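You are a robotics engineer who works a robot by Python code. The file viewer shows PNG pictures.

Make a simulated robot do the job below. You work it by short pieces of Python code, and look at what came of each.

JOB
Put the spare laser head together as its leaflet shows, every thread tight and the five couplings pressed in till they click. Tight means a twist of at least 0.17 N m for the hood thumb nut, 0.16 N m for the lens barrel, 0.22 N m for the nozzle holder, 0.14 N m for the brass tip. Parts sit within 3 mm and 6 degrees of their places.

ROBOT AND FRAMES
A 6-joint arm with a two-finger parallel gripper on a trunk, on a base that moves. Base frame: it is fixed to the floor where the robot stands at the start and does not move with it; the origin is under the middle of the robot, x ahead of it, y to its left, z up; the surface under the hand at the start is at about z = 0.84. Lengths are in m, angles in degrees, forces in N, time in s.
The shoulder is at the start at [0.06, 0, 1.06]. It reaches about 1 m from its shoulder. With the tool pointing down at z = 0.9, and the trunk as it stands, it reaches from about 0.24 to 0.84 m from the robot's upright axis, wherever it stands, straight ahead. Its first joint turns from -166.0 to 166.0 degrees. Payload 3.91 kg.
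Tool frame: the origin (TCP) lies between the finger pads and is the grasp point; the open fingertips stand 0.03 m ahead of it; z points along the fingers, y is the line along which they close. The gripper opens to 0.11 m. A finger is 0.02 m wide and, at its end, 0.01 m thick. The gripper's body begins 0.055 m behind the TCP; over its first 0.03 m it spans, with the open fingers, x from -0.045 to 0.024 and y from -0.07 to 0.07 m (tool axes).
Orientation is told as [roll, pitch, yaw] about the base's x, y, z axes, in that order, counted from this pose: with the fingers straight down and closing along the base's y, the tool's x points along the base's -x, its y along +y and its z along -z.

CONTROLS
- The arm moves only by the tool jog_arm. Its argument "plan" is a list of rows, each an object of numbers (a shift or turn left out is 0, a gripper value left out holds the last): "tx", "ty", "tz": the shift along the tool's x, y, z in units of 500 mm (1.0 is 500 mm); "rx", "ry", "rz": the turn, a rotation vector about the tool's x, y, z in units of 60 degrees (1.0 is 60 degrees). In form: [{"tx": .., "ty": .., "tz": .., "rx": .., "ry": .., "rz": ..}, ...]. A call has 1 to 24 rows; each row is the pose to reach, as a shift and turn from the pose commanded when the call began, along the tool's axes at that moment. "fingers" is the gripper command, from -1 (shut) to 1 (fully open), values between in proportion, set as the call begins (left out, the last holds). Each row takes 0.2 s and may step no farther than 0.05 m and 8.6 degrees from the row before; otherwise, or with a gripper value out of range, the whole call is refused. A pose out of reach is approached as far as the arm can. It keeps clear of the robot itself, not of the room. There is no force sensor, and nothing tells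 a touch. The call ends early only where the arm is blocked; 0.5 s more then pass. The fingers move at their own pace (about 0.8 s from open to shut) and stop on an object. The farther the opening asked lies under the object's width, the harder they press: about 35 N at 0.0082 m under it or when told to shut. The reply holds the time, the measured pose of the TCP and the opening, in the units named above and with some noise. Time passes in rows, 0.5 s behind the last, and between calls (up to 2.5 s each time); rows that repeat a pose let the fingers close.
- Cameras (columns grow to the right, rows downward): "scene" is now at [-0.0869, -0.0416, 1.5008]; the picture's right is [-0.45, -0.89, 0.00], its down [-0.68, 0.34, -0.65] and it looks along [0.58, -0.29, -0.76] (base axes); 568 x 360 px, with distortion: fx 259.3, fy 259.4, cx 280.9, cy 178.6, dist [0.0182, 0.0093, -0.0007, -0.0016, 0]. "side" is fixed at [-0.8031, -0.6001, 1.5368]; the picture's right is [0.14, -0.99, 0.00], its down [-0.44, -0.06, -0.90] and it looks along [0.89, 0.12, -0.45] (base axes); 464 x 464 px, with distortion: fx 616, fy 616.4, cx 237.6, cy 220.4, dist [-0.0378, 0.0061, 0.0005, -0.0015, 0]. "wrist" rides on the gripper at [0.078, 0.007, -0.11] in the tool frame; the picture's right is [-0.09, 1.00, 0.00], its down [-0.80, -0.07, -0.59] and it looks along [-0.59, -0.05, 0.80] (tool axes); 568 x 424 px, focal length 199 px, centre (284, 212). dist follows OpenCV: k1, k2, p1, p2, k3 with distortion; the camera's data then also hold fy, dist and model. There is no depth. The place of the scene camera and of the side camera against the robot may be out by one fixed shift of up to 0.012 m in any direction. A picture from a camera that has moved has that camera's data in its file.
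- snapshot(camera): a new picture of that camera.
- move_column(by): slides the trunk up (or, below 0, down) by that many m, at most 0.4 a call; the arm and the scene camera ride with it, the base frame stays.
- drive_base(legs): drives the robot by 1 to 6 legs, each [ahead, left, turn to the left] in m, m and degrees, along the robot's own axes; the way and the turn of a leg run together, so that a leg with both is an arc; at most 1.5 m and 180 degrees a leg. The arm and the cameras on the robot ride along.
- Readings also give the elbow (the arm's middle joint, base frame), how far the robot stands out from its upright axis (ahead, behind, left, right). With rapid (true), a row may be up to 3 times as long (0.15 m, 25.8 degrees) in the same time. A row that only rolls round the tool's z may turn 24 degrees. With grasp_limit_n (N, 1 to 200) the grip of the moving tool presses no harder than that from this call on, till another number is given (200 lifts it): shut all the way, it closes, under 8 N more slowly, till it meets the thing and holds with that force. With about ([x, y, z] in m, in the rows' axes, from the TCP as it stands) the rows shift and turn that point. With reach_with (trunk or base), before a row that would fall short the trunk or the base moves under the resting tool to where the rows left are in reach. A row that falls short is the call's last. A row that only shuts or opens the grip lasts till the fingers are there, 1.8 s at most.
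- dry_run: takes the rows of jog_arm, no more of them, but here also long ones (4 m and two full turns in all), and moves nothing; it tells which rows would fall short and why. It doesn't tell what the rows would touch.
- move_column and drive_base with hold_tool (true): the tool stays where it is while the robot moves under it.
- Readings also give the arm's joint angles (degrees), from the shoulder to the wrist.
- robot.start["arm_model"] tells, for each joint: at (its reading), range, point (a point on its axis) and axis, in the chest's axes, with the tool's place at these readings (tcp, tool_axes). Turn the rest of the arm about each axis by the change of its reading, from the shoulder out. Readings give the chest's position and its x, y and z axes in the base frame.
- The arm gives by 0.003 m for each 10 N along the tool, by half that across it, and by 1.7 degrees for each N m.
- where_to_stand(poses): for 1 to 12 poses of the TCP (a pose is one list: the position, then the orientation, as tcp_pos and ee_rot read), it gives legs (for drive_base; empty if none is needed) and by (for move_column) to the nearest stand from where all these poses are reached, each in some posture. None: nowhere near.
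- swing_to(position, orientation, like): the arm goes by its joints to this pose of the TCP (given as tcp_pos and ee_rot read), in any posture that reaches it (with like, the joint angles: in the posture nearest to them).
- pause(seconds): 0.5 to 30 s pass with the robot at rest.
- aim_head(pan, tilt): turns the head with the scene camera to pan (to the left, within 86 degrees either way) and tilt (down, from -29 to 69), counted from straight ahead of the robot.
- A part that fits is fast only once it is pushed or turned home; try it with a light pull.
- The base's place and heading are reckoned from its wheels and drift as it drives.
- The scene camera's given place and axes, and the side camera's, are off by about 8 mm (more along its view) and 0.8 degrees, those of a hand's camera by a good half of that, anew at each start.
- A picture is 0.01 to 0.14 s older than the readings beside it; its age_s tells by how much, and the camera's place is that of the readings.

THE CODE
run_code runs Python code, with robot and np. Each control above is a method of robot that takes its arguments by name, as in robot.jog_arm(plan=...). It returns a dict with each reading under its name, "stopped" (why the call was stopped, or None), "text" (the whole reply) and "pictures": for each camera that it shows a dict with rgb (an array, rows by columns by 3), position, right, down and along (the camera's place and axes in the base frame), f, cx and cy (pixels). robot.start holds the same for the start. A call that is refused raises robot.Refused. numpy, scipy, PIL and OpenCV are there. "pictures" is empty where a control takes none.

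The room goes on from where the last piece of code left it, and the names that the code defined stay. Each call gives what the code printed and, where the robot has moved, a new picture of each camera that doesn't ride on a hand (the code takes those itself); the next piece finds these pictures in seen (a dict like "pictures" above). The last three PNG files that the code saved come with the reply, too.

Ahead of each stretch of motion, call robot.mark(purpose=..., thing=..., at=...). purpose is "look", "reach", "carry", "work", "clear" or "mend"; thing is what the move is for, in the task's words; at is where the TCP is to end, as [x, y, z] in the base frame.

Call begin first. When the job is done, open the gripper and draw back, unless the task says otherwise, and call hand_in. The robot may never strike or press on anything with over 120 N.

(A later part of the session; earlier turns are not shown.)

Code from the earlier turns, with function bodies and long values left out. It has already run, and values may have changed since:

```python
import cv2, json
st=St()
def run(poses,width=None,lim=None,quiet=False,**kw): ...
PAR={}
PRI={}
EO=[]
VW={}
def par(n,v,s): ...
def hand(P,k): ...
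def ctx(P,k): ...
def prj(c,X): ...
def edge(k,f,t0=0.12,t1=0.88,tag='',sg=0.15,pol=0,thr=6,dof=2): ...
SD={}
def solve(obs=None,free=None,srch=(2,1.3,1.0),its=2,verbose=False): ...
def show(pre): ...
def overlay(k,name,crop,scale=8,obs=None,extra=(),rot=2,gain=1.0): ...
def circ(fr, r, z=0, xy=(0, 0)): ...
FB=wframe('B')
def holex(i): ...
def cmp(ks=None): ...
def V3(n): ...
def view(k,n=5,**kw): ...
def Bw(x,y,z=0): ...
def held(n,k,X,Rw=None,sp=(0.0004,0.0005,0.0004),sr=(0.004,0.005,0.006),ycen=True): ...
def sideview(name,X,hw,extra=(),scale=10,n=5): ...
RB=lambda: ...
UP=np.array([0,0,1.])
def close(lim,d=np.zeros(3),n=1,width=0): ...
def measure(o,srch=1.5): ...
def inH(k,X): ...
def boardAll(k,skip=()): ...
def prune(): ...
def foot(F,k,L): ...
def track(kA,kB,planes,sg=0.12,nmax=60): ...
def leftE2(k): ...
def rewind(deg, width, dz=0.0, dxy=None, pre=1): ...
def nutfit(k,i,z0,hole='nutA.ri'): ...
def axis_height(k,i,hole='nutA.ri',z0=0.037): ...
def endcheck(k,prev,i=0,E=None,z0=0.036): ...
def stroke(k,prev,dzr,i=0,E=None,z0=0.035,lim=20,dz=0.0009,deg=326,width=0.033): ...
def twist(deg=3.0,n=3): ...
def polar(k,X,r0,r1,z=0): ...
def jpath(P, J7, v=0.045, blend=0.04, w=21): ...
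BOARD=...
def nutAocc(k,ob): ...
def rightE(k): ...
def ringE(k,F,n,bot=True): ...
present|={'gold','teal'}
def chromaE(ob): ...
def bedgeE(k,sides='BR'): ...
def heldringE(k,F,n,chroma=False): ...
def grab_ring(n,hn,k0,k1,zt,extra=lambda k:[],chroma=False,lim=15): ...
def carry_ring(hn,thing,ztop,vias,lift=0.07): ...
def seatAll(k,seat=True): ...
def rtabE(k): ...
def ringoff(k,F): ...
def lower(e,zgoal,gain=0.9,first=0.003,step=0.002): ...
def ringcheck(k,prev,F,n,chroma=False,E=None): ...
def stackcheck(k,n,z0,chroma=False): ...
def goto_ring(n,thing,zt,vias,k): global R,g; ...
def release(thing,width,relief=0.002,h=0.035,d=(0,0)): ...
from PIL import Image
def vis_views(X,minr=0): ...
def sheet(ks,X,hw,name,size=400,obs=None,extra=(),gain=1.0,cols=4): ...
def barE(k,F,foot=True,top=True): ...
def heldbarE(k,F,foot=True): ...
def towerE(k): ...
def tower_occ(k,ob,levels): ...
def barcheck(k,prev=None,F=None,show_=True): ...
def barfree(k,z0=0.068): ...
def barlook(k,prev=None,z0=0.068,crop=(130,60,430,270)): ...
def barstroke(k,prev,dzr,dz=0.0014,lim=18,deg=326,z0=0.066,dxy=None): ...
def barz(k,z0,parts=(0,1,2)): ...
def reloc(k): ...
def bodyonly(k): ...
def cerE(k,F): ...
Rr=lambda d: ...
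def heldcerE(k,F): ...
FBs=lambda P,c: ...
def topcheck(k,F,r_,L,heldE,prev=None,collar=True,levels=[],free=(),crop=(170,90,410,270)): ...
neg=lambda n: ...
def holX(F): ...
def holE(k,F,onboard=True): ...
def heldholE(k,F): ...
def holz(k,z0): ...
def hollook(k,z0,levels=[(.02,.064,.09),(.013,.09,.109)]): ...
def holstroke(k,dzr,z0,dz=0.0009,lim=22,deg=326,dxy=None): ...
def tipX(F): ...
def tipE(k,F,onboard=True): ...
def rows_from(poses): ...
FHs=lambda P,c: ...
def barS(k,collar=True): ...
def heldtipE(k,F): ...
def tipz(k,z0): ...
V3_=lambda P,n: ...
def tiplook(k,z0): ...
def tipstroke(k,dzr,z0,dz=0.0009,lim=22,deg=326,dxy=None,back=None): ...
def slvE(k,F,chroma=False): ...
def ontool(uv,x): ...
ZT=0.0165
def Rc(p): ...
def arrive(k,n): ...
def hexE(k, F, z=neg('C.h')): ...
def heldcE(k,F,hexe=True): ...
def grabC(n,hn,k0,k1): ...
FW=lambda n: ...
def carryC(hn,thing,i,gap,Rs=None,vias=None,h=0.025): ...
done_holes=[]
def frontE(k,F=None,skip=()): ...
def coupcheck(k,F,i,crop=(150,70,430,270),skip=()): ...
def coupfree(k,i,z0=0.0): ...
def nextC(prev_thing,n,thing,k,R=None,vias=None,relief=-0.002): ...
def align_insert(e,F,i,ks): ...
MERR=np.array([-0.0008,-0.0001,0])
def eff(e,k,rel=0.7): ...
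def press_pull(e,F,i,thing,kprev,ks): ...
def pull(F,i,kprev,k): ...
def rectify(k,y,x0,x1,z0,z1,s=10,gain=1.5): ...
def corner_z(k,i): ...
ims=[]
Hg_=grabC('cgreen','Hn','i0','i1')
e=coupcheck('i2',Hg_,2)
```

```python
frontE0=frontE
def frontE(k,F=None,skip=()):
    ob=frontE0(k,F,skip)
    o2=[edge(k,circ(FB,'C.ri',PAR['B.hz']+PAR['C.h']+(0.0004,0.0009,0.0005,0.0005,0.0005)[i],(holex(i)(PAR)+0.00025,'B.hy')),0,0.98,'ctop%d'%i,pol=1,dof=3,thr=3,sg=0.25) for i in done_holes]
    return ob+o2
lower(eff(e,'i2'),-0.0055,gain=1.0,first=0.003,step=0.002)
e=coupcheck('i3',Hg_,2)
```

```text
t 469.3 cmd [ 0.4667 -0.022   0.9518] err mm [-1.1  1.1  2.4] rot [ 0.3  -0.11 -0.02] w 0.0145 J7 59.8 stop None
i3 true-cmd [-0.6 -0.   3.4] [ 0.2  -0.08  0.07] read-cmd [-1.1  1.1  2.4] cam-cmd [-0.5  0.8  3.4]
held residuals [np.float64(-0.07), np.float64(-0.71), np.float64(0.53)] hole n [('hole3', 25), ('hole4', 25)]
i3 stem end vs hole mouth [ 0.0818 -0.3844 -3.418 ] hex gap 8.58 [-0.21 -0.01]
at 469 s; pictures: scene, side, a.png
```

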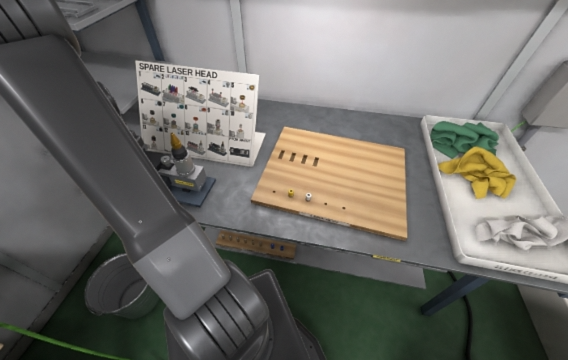

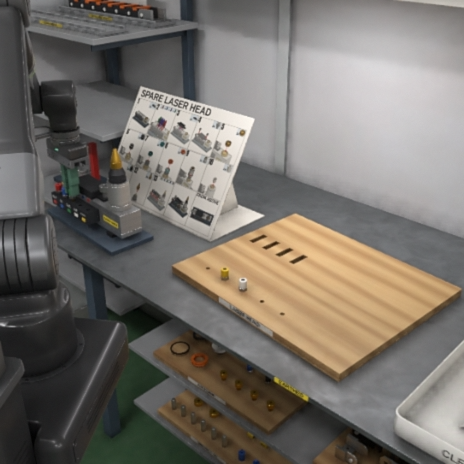

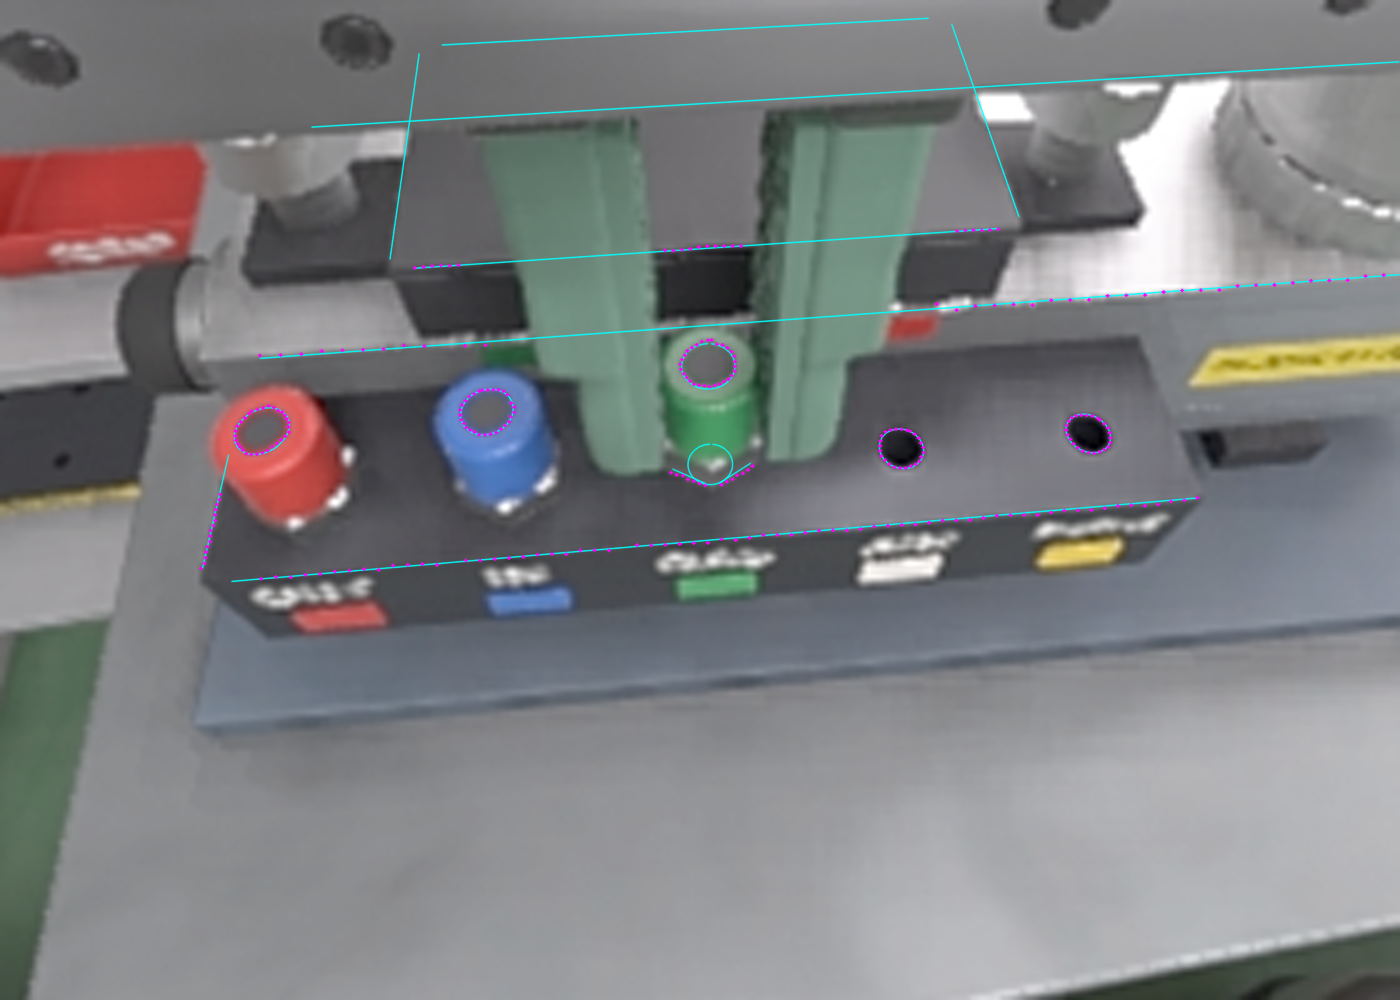

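```python
def press(e,F,i,thing,kprev,k,over=0.010):
    t_,_=hand(PAR,kprev); err=(t_-VW[kprev]['p']['cp'])[2]; gap=e[2]+PAR['C.L']; D=gap+over-err
    robot.mark(purpose='work',thing=thing,at=(st.p-gap*UP).tolist()); p0=st.p.copy()
    n=int(np.ceil((D-0.0025)/0.0026)); zs=list(np.linspace(0,D-0.0025,n+1)[1:])+[D-0.001,D]
    run([(p0-z*UP,st.R) for z in zs]); e=coupcheck(k,F,i); g1,_=coupfree(k,i,e[2]+PAR['C.L'])
    print('hex corners',[round(corner_z(k,j),2) for j in range(i+1)]); return e,g1
e,g1=press(e,Hg_,2,'green coupling','i3','i4')
if e[2]+PAR['C.L']<0.0003 and g1<0.0011:
    e=pull(Hg_,2,'i4','i5'); print('hex corners',[round(corner_z('i5',j),2) for j in range(3)])
```

```text
t 471.0 cmd [ 0.4667 -0.022   0.9366] err mm [-1.6  1.2 10.6] rot [ 0.11 -0.34  0.18] w 0.0145 J7 59.8 stop None
i4 true-cmd [-0.9  0.4  9.4] [ 0.15 -0.3   0.22] read-cmd [-1.6  1.2 10.6] cam-cmd [-0.6  0.5  9.2]
held residuals [np.float64(-0.03), np.float64(-0.22), np.float64(-0.08)] hole n [('hole3', 26), ('hole4', 26)]
i4 stem end vs hole mouth [  0.302   -0.0296 -12.6433] hex gap -0.64 [-0.31  0.19]
i4 coupling 2 gap if on axis 0.53 side 0.17 in hand [-0.32  0.02 15.6 ]
hex corners [np.float64(7.47), np.float64(7.98), np.float64(7.33)]
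t 472.0 cmd [ 0.4667 -0.022   0.9488] err mm [-1.2  1.1 -1.5] rot [0.27 0.17 0.18] w 0.0145 J7 59.6 stop None
i5 true-cmd [-0.6  0.3 -2.7] [0.25 0.17 0.11] read-cmd [-1.2  1.1 -1.5] cam-cmd [-1.5  0.8 -3.5]
held residuals [np.float64(-0.04), np.float64(-0.18), np.float64(0.05)] hole n [('hole3', 26), ('hole4', 26)]
i5 stem end vs hole mouth [  0.2492   0.0196 -12.558 ] hex gap -0.56 [-0.1  -0.24]
i5 coupling 2 gap if on axis 0.95 side 0.25 in hand [-0.1  -0.06 15.26]
i5 coupling 1 gap if on axis 0.83 side 0.29 in hand [-0.17 33.98 15.43]
i5 coupling 0 gap if on axis 0.39 side 0.36 in hand [-0.24 68.01 15.92]
hex corners [np.float64(7.77), np.float64(8.19), np.float64(7.69)]
at 472 s; pictures: scene, side, a.png
```

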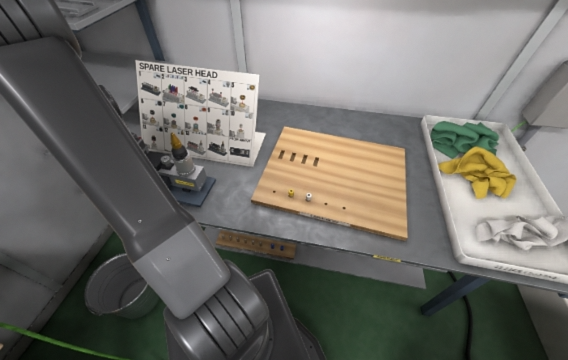

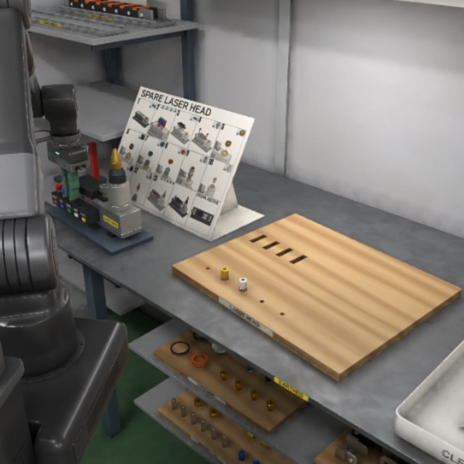

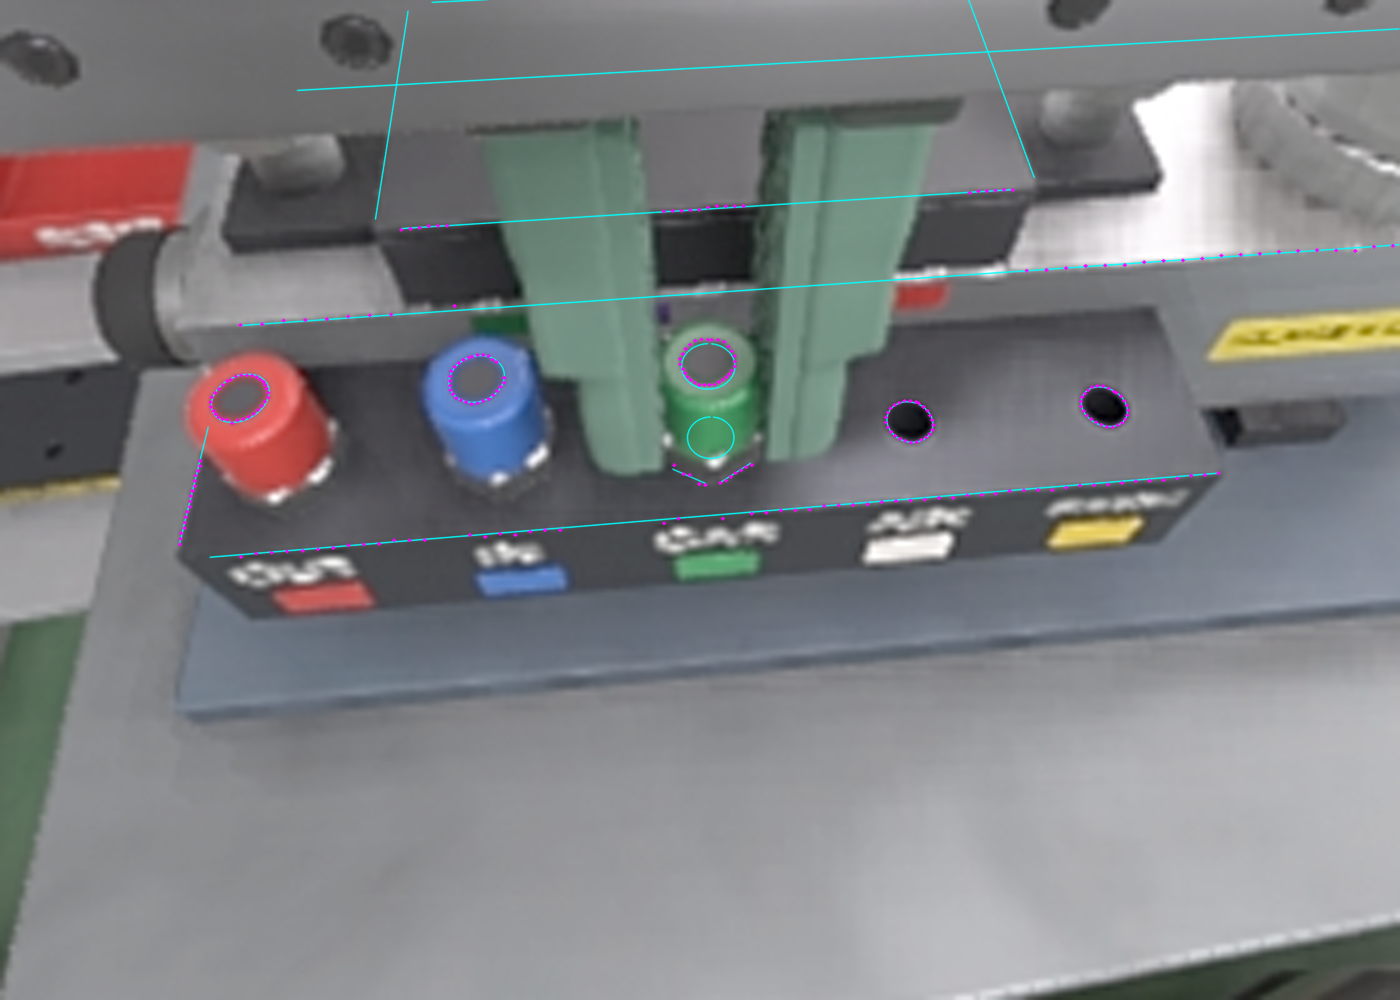

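```python
nextC('green coupling','cwhite','white coupling','j0',vias=[Bw(0.075,0.10,0.075),Bw(-0.10,0.10,0.07)])
print([round(corner_z('j0r',j),2) for j in range(3)])
```

```text
t 473.4 cmd [ 0.4667 -0.022   0.9788] err mm [-0.1 -0.6  0.3] rot [0.27 0.17 0.18] w 0.0263 J7 59.6 stop None
j0r coupling 2 gap if on axis 1.47 side 0.20 in hand [ 1.    1.15 48.7 ]
rows 17 J7 -2.0 61.0 J3 min 84.0
t 477.9 cmd [ 0.2127 -0.4684  0.898 ] err mm [0.7 1.2 1.1] rot [-0.06 -0.08  0.08] w 0.0263 J7 -1.7 stop None
j0 true-cmd [0.8 2.  0.8] [ 0.04 -0.03  0.08] read-cmd [0.7 1.2 1.1] cam-cmd [0.3 2.5 0.3]
cwhite in hand [-0.3681 -2.6056 16.8733]
[np.float64(7.7), np.float64(8.22), np.float64(7.93)]
at 478 s; pictures: scene, side, c.png, a.png
```

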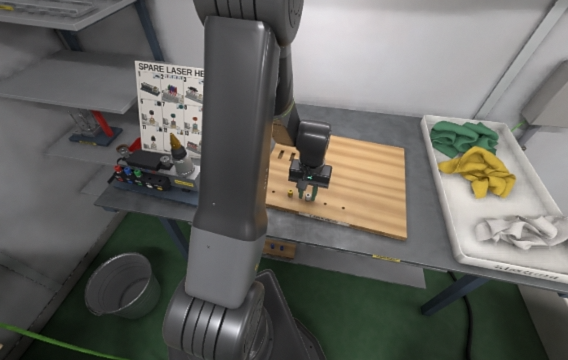

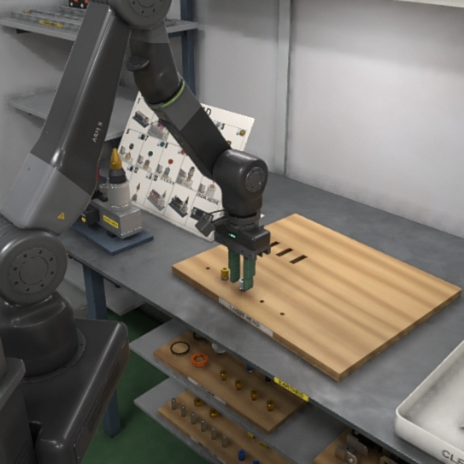

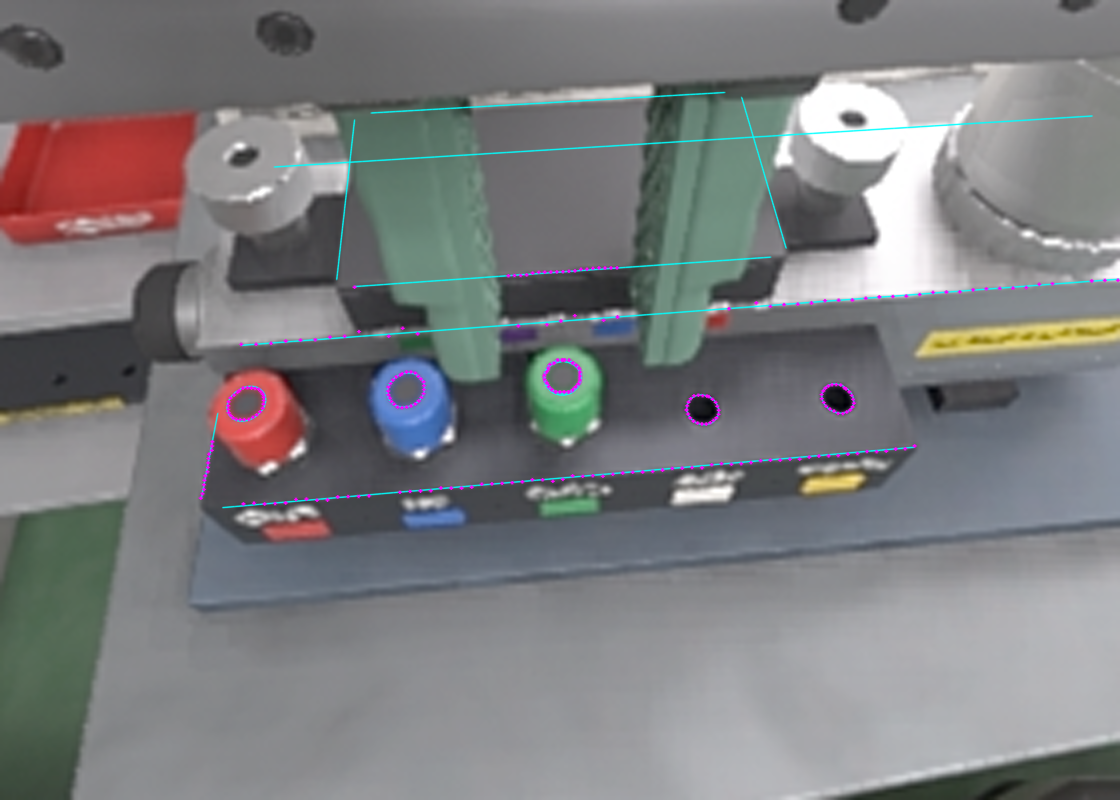

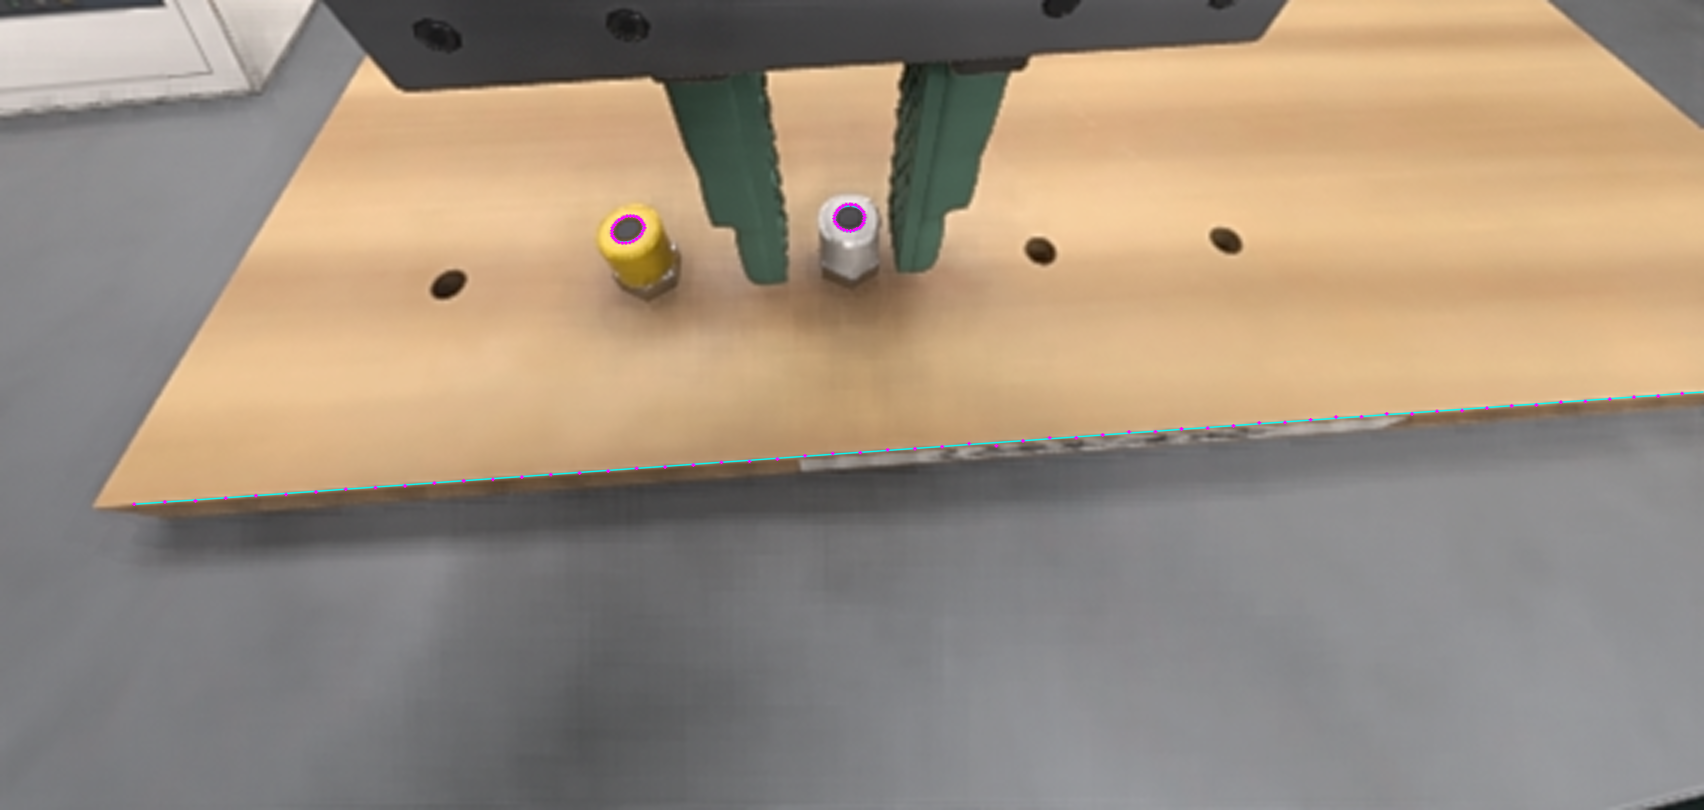

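```python
def grabC(n,hn,k0,k1,Rw=None):
    t_,_=hand(PAR,k0); dv=t_-VW[k0]['p']['cp']-MERR; dv[2]=0
    q=inH(k0,V3(n)); d=st.R@np.array([q[0],q[1],0.8*(q[2]-ZT)])+0.55*dv; r=close(35,d,n=2)
    present.discard(n); view(k1); ob=boardAll(k1)+bedgeE(k1,'F'); solve(ob,lambda m:m.startswith(k1+'.'),srch=(3,2,1))
    ob+=track(k0,k1,[BOARD],sg=0.2); solve(ob,lambda m:m.startswith(k1+'.'),srch=(1,)); prune(); cmp([k1]); VW[k1]['contact']=True
    F=held(hn,k1,V3(n),sp=(0.0006,0.0003,0.0003),sr=(0.004,0.015,0.03)); show(hn+'.')
    if Rw is not None: par(hn+'.rz',Rw,0.03)
    PAR['C.ri']=PAR[n+'.ri']
    ho=heldcE(k1,F); solve(ho,lambda m:m.startswith(hn+'.'),srch=(1.5,1)); show(hn+'.')
    overlay(k1,'b.png',(255,160,320,225),10,gain=1.2); return F
Hw_=grabC('cwhite','Hw','j0','j1'); assert 0.013<st.last['gripper_width']<0.016
carryC('Hw','white coupling',3,0.0160,h=0.03,vias=[Bw(-0.10,0.10,0.075),Bw(0.07,0.105,0.08)])
e=coupcheck('j2',Hw_,3); print('expected after settling',eff(e,'j2')*1e3)
```

```text
t 478.4 cmd [ 0.2122 -0.4696  0.8977] err mm [0.5 2.6 1.6] rot [0.   0.   0.08] w 0.0146 J7 -1.9 stop None
j1 true-cmd [-0.   1.6  0.8] [0.06 0.06 0.09] read-cmd [0.5 2.6 1.6] cam-cmd [0.5 1.9 2. ]
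Hw.x=-0.53(0.00) Hw.y=0.00(0.00) Hw.z=16.65(0.00) Hw.rx=0.00(0.00) Hw.ry=-0.08(0.00) Hw.rz=0.00(0.00)
Hw.x=-0.84(0.20) Hw.y=0.14(0.10) Hw.z=16.55(0.28) Hw.rx=0.05(0.22) Hw.ry=-0.16(0.44) Hw.rz=0.37(1.51)
rows 19 J7 -2.0 61.0 J3 min 84.0
t 483.1 cmd [ 0.4446 -0.0476  0.962 ] err mm [-2.7  1.   0.7] rot [-0.06 -0.08  0.08] w 0.0146 J7 58.2 stop None
j2 true-cmd [-1.9  0.7  0.4] [-0.03  0.02  0.13] read-cmd [-2.7  1.   0.7] cam-cmd [-2.6  0.6  0.1]
held residuals [np.float64(-0.16), np.float64(0.6), np.float64(0.1)] hole n [('hole4', 24)]
j2 stem end vs hole mouth [-0.2171  1.6211  3.9553] hex gap 15.96 [0.09 0.16]
expected after settling [-0.1299  0.6714  3.9553]
at 483 s; pictures: scene, side, b.png, a.png
```

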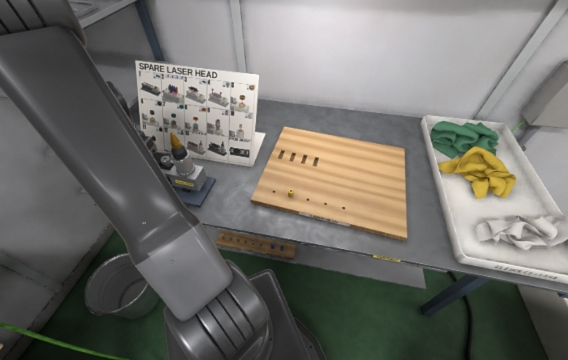

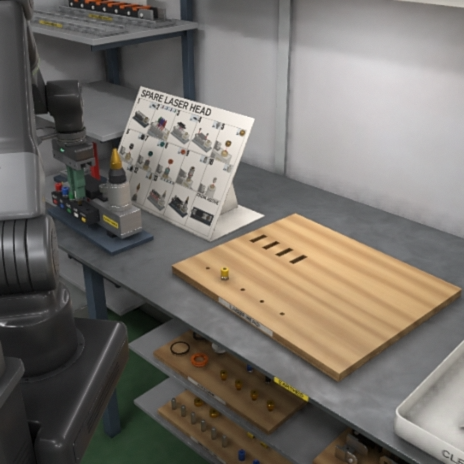

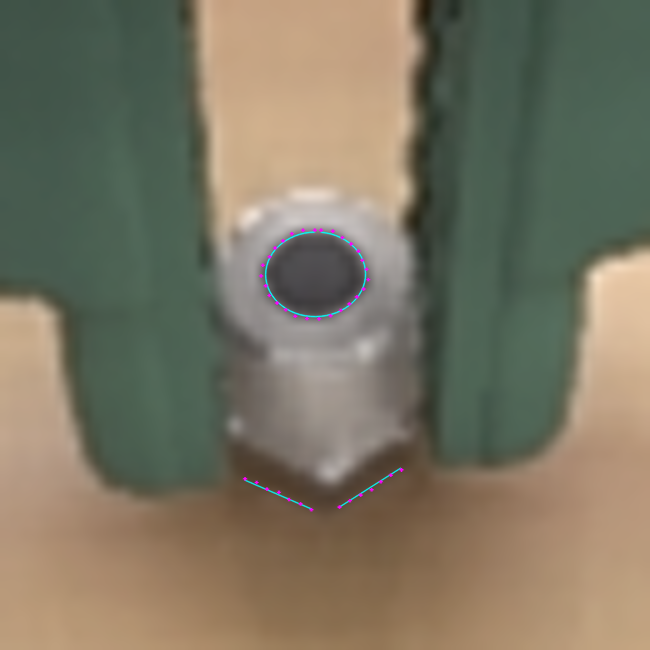

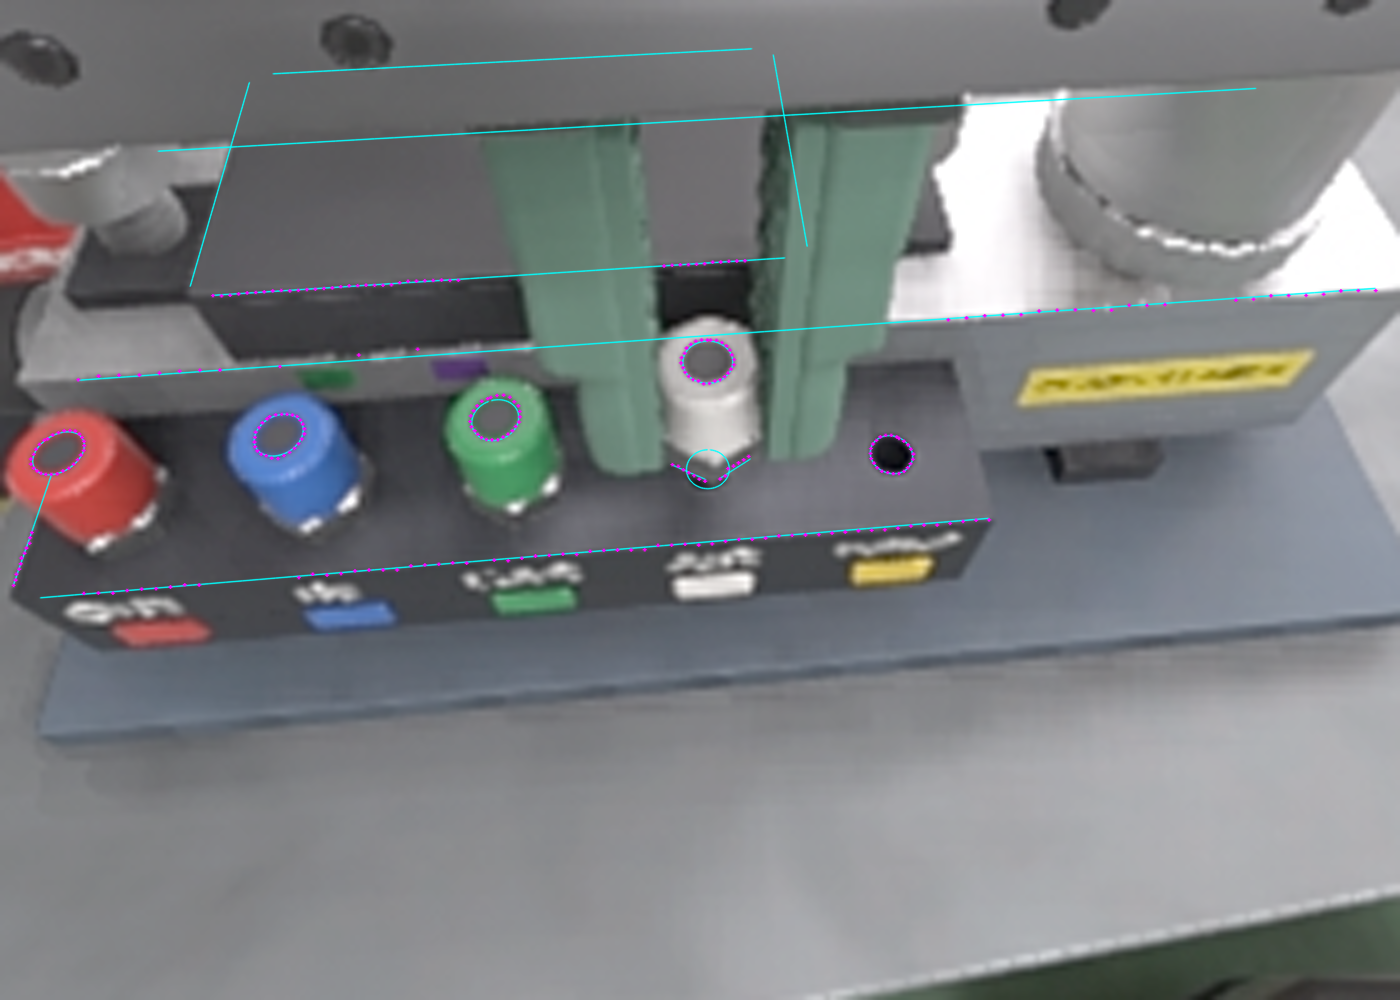

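```python
lower(eff(e,'j2',0.55),-0.0055,gain=1.0,first=0.0025,step=0.002)
e=coupcheck('j3',Hw_,3)
```

```text
t 484.6 cmd [ 0.4454 -0.0481  0.9525] err mm [-1.7 -0.6  1.3] rot [-0.08  0.06  0.08] w 0.0146 J7 58.0 stop None
j3 true-cmd [-0.7  0.2  2.3] [-0.02  0.11  0.14] read-cmd [-1.7 -0.6  1.3] cam-cmd [-1.8  0.5  2.8]
held residuals [np.float64(-0.24), np.float64(0.43), np.float64(0.61)] hole n [('hole4', 25)]
j3 stem end vs hole mouth [ 0.2862 -0.4555 -3.5544] hex gap 8.45 [0.14 0.08]
at 485 s; pictures: scene, side, a.png
```

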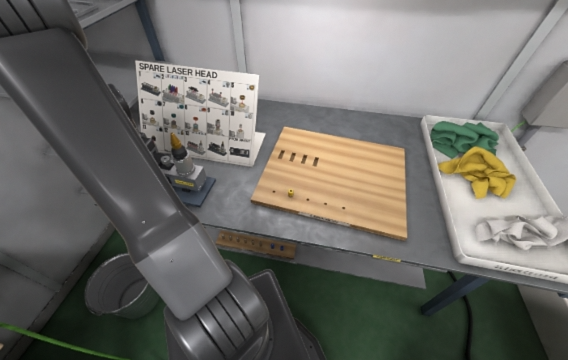

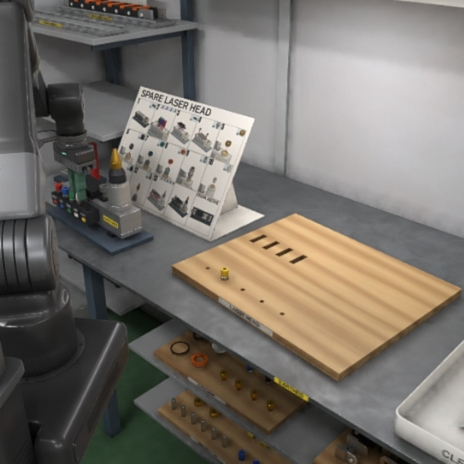

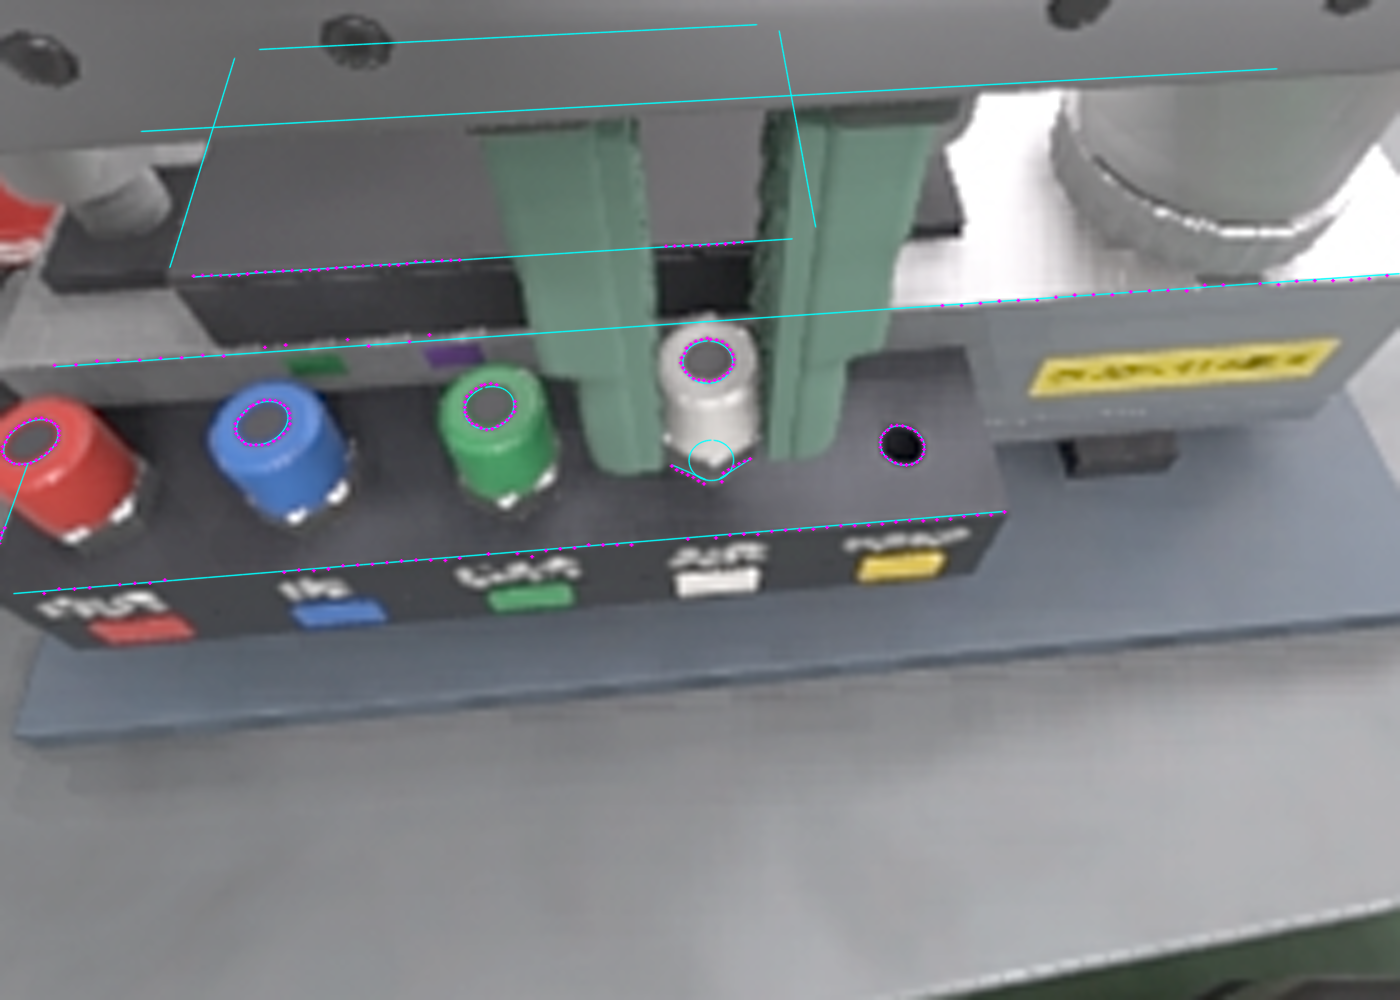

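```python
e,g1=press(e,Hw_,3,'white coupling','j3','j4')
if e[2]+PAR['C.L']<0.0003 and g1<0.0012:
    e=pull(Hw_,3,'j4','j5'); print('hex corners',[round(corner_z('j5',j),2) for j in range(4)])
```

```text
t 486.4 cmd [ 0.4454 -0.0481  0.9364] err mm [-1.   1.1  9.5] rot [ 0.08 -0.06  0.18] w 0.0146 J7 57.9 stop None
j4 true-cmd [-1.   0.1  9.4] [ 0.08 -0.09  0.24] read-cmd [-1.   1.1  9.5] cam-cmd [-1.8  0.2  9.6]
held residuals [np.float64(-0.15), np.float64(-0.38), np.float64(0.12)] hole n [('hole4', 26)]
j4 stem end vs hole mouth [  0.2154  -0.386  -12.6396] hex gap -0.64 [-0.06  0.18]
j4 coupling 3 gap if on axis 1.33 side 0.16 in hand [-0.56 -0.03 14.58]
hex corners [np.float64(7.46), np.float64(7.98), np.float64(8.03), np.float64(9.63)]
at 486 s; pictures: scene, side, a.png
```

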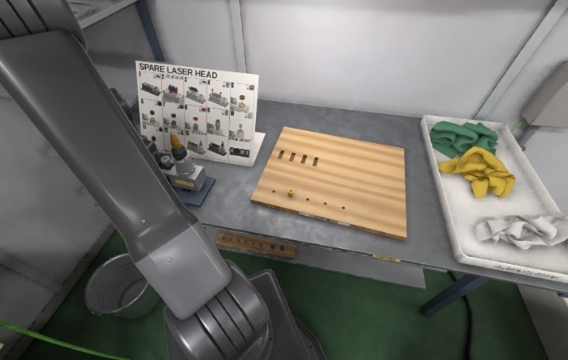

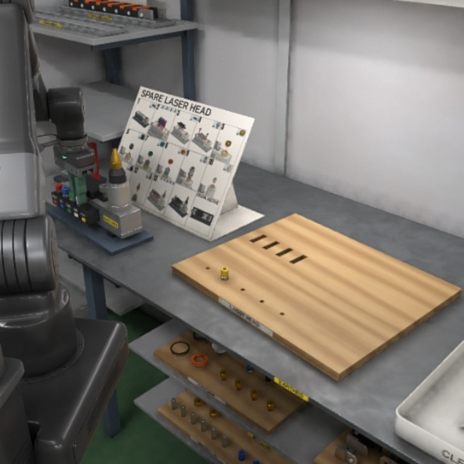

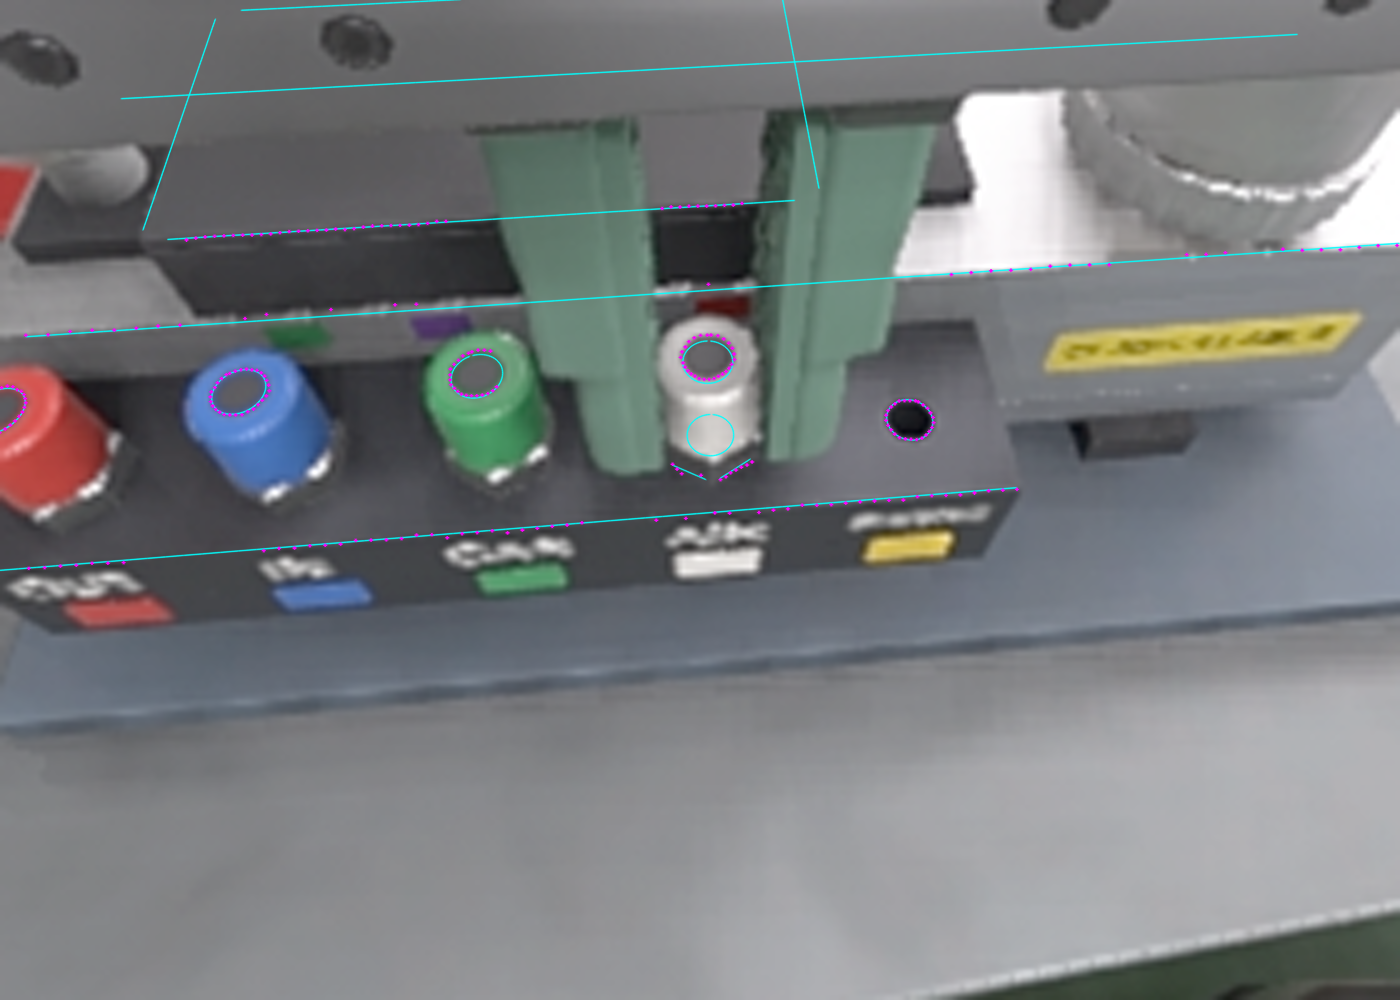

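```python
e=pull(Hw_,3,'j4','j5')
# triangulate the seated couplings' tops from all views in which they were at rest
def tri_tops(spec):
    sv=dict(PAR); n0=len(EO); ob=[]; ks=sorted({k for v in spec.values() for k in v})
    ob+=[o for o in EO if o['k'] in ks and not o['tag'].startswith('ctop')]
    for i,v in spec.items():
        n='T%d'%i; par(n+'.x',holex(i)(PAR),0.001); par(n+'.y',PAR['B.hy'],0.001); par(n+'.z',PAR['B.hz']+0.0235,0.003); par(n+'.r',0.004,0.0003)
        for k in v:
            o=edge(k,circ(FB,n+'.r',n+'.z',(n+'.x',n+'.y')),0,0.98,'tt',pol=1,dof=3,thr=3,sg=0.12); o['nomask']=True; measure(o,1.5); ob.append(o)
    solve(ob,lambda m:m[:3] in['T%d.'%i for i in spec] or m.split('.')[0] in ks,srch=(0,0,0))
    for i in spec:
        n='T%d'%i; print(i,'dx %.2f dy %.2f gap %.2f (%.2f) r %.2f'%((PAR[n+'.x']-holex(i)(PAR))*1e3,(PAR[n+'.y']-PAR['B.hy'])*1e3,(PAR[n+'.z']-PAR['B.hz']-0.023)*1e3,SD[n+'.z']*1e3,PAR[n+'.r']*1e3))
    del EO[n0:]; PAR.update(sv)
tri_tops({0:['e6','e7','f0r','f2','f3','f4','f5','f6','f7','i0r','i2','i3','i4','i5','j0r','j2','j3'],1:['f7','i0r','i2','i3','i4','i5','j0r','j2','j3','j4','j5'],2:['i5','j0r','j2','j3','j4','j5']})
```

```text
t 487.7 cmd [ 0.4454 -0.0481  0.9486] err mm [-1.   0.8 -0.5] rot [0.11 0.3  0.08] w 0.0145 J7 57.9 stop None
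j5 true-cmd [-0.7  0.  -0.8] [0.14 0.26 0.13] read-cmd [-1.   0.8 -0.5] cam-cmd [-1.5  1.5 -0.6]
held residuals [np.float64(-0.16), np.float64(-0.17), np.float64(0.1)] hole n [('hole4', 26)]
j5 stem end vs hole mouth [  0.1724  -0.3414 -10.6704] hex gap 1.33 [ 0.11 -0.14]
j5 coupling 3 gap if on axis 3.55 side 0.23 in hand [-0.4  -0.09 14.34]
j5 coupling 2 gap if on axis 1.23 side 0.07 in hand [-0.49 33.95 16.62]
j5 coupling 1 gap if on axis 0.90 side 0.17 in hand [-0.57 67.99 16.92]
j5 coupling 0 gap if on axis 0.48 side 0.22 in hand [ -0.66 102.03  17.3 ]
0 dx 0.27 dy 0.03 gap 0.54 (0.15) r 3.89
1 dx 0.35 dy -0.25 gap 0.50 (0.19) r 3.98
2 dx 0.21 dy -0.48 gap 0.48 (0.35) r 3.97
at 488 s; pictures: scene, side, a.png
```

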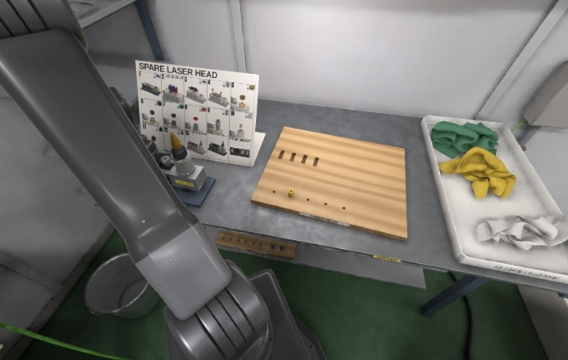

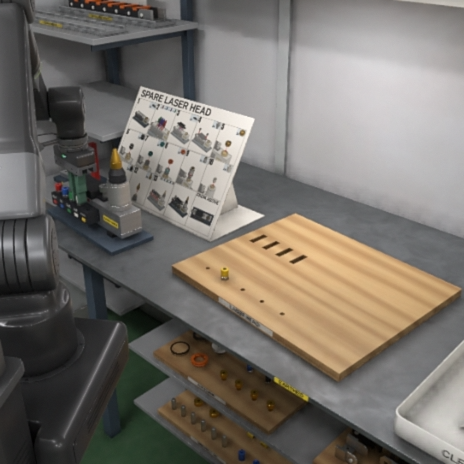

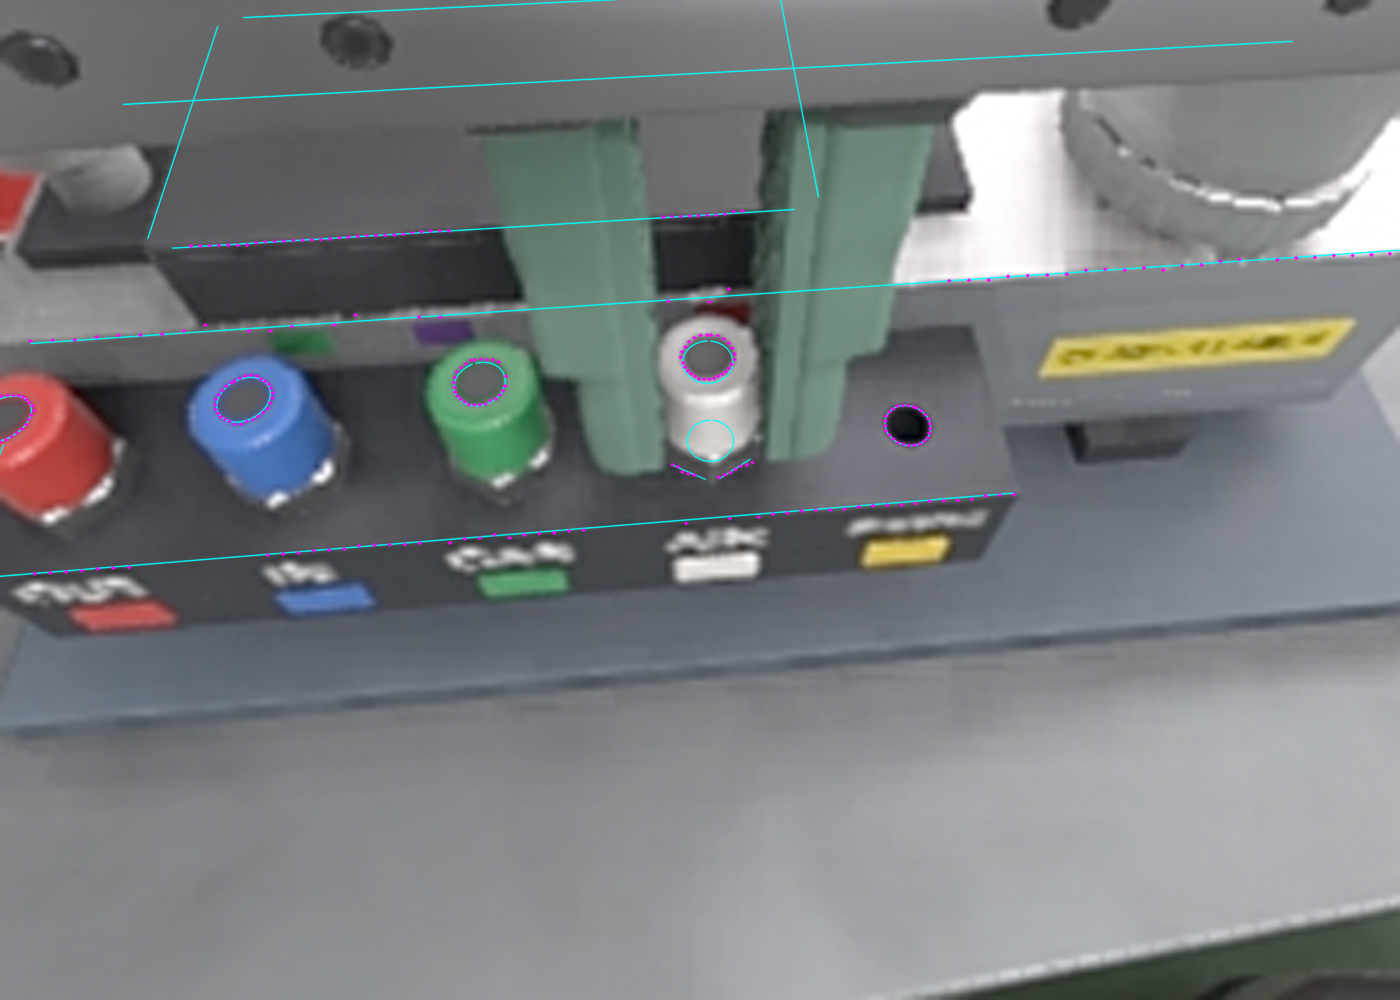

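```python
robot.mark(purpose='mend',thing='white coupling',at=(st.p+0.0135*UP).tolist())
p0=st.p+RB()@np.array([0,0.0003,0]); run([(p0+z*UP,st.R) for z in(0.003,0.007,0.011,0.0135)])
view('j6'); ob=frontE('j6',Hw_); solve(ob,lambda m:m.startswith('j6.'),srch=(3,2,1)); prune(); cmp(['j6'])
for a,s_ in zip('xyz',(0.00025,0.0001,0.0012)): PRI['Hw.'+a]=(PAR['Hw.'+a],s_)
PAR['C.ri']=0.00395
ho=heldcE('j6',Hw_); solve(ho,lambda m:m.startswith('Hw.'),srch=(1.5,1)); show('Hw.')
e,tl=foot(Hw_,'j6',PAR['C.h']+PAR['C.L']); e=e-[holex(3)(PAR),PAR['B.hy'],PAR['B.hz']]; print(e*1e3,tl,eff(e,'j6')*1e3)
overlay('j6','a.png',(200,130,380,240),8,obs=ob+ho,gain=1.4)
sideview('b.png',Bw(holex(3),'B.hy',0.01),25,scale=14,n=6);
```

```text
t 488.7 cmd [ 0.4452 -0.0479  0.9621] err mm [0.5 0.3 1.9] rot [0.   0.   0.08] w 0.0145 J7 58.0 stop None
j6 true-cmd [-0.1 -0.8  1.8] [0.01 0.05 0.14] read-cmd [0.5 0.3 1.9] cam-cmd [-0.1  0.5  2.5]
Hw.x=-0.81(0.23) Hw.y=0.13(0.07) Hw.z=15.15(0.39) Hw.rx=0.01(0.22) Hw.ry=1.65(0.48) Hw.rz=0.05(1.62)
[-0.0298 -0.1224  6.8915] [ 0.04 -1.7 ] [0.0437 0.5677 6.8915]
at 489 s; pictures: scene, side, a.png, b.png
```

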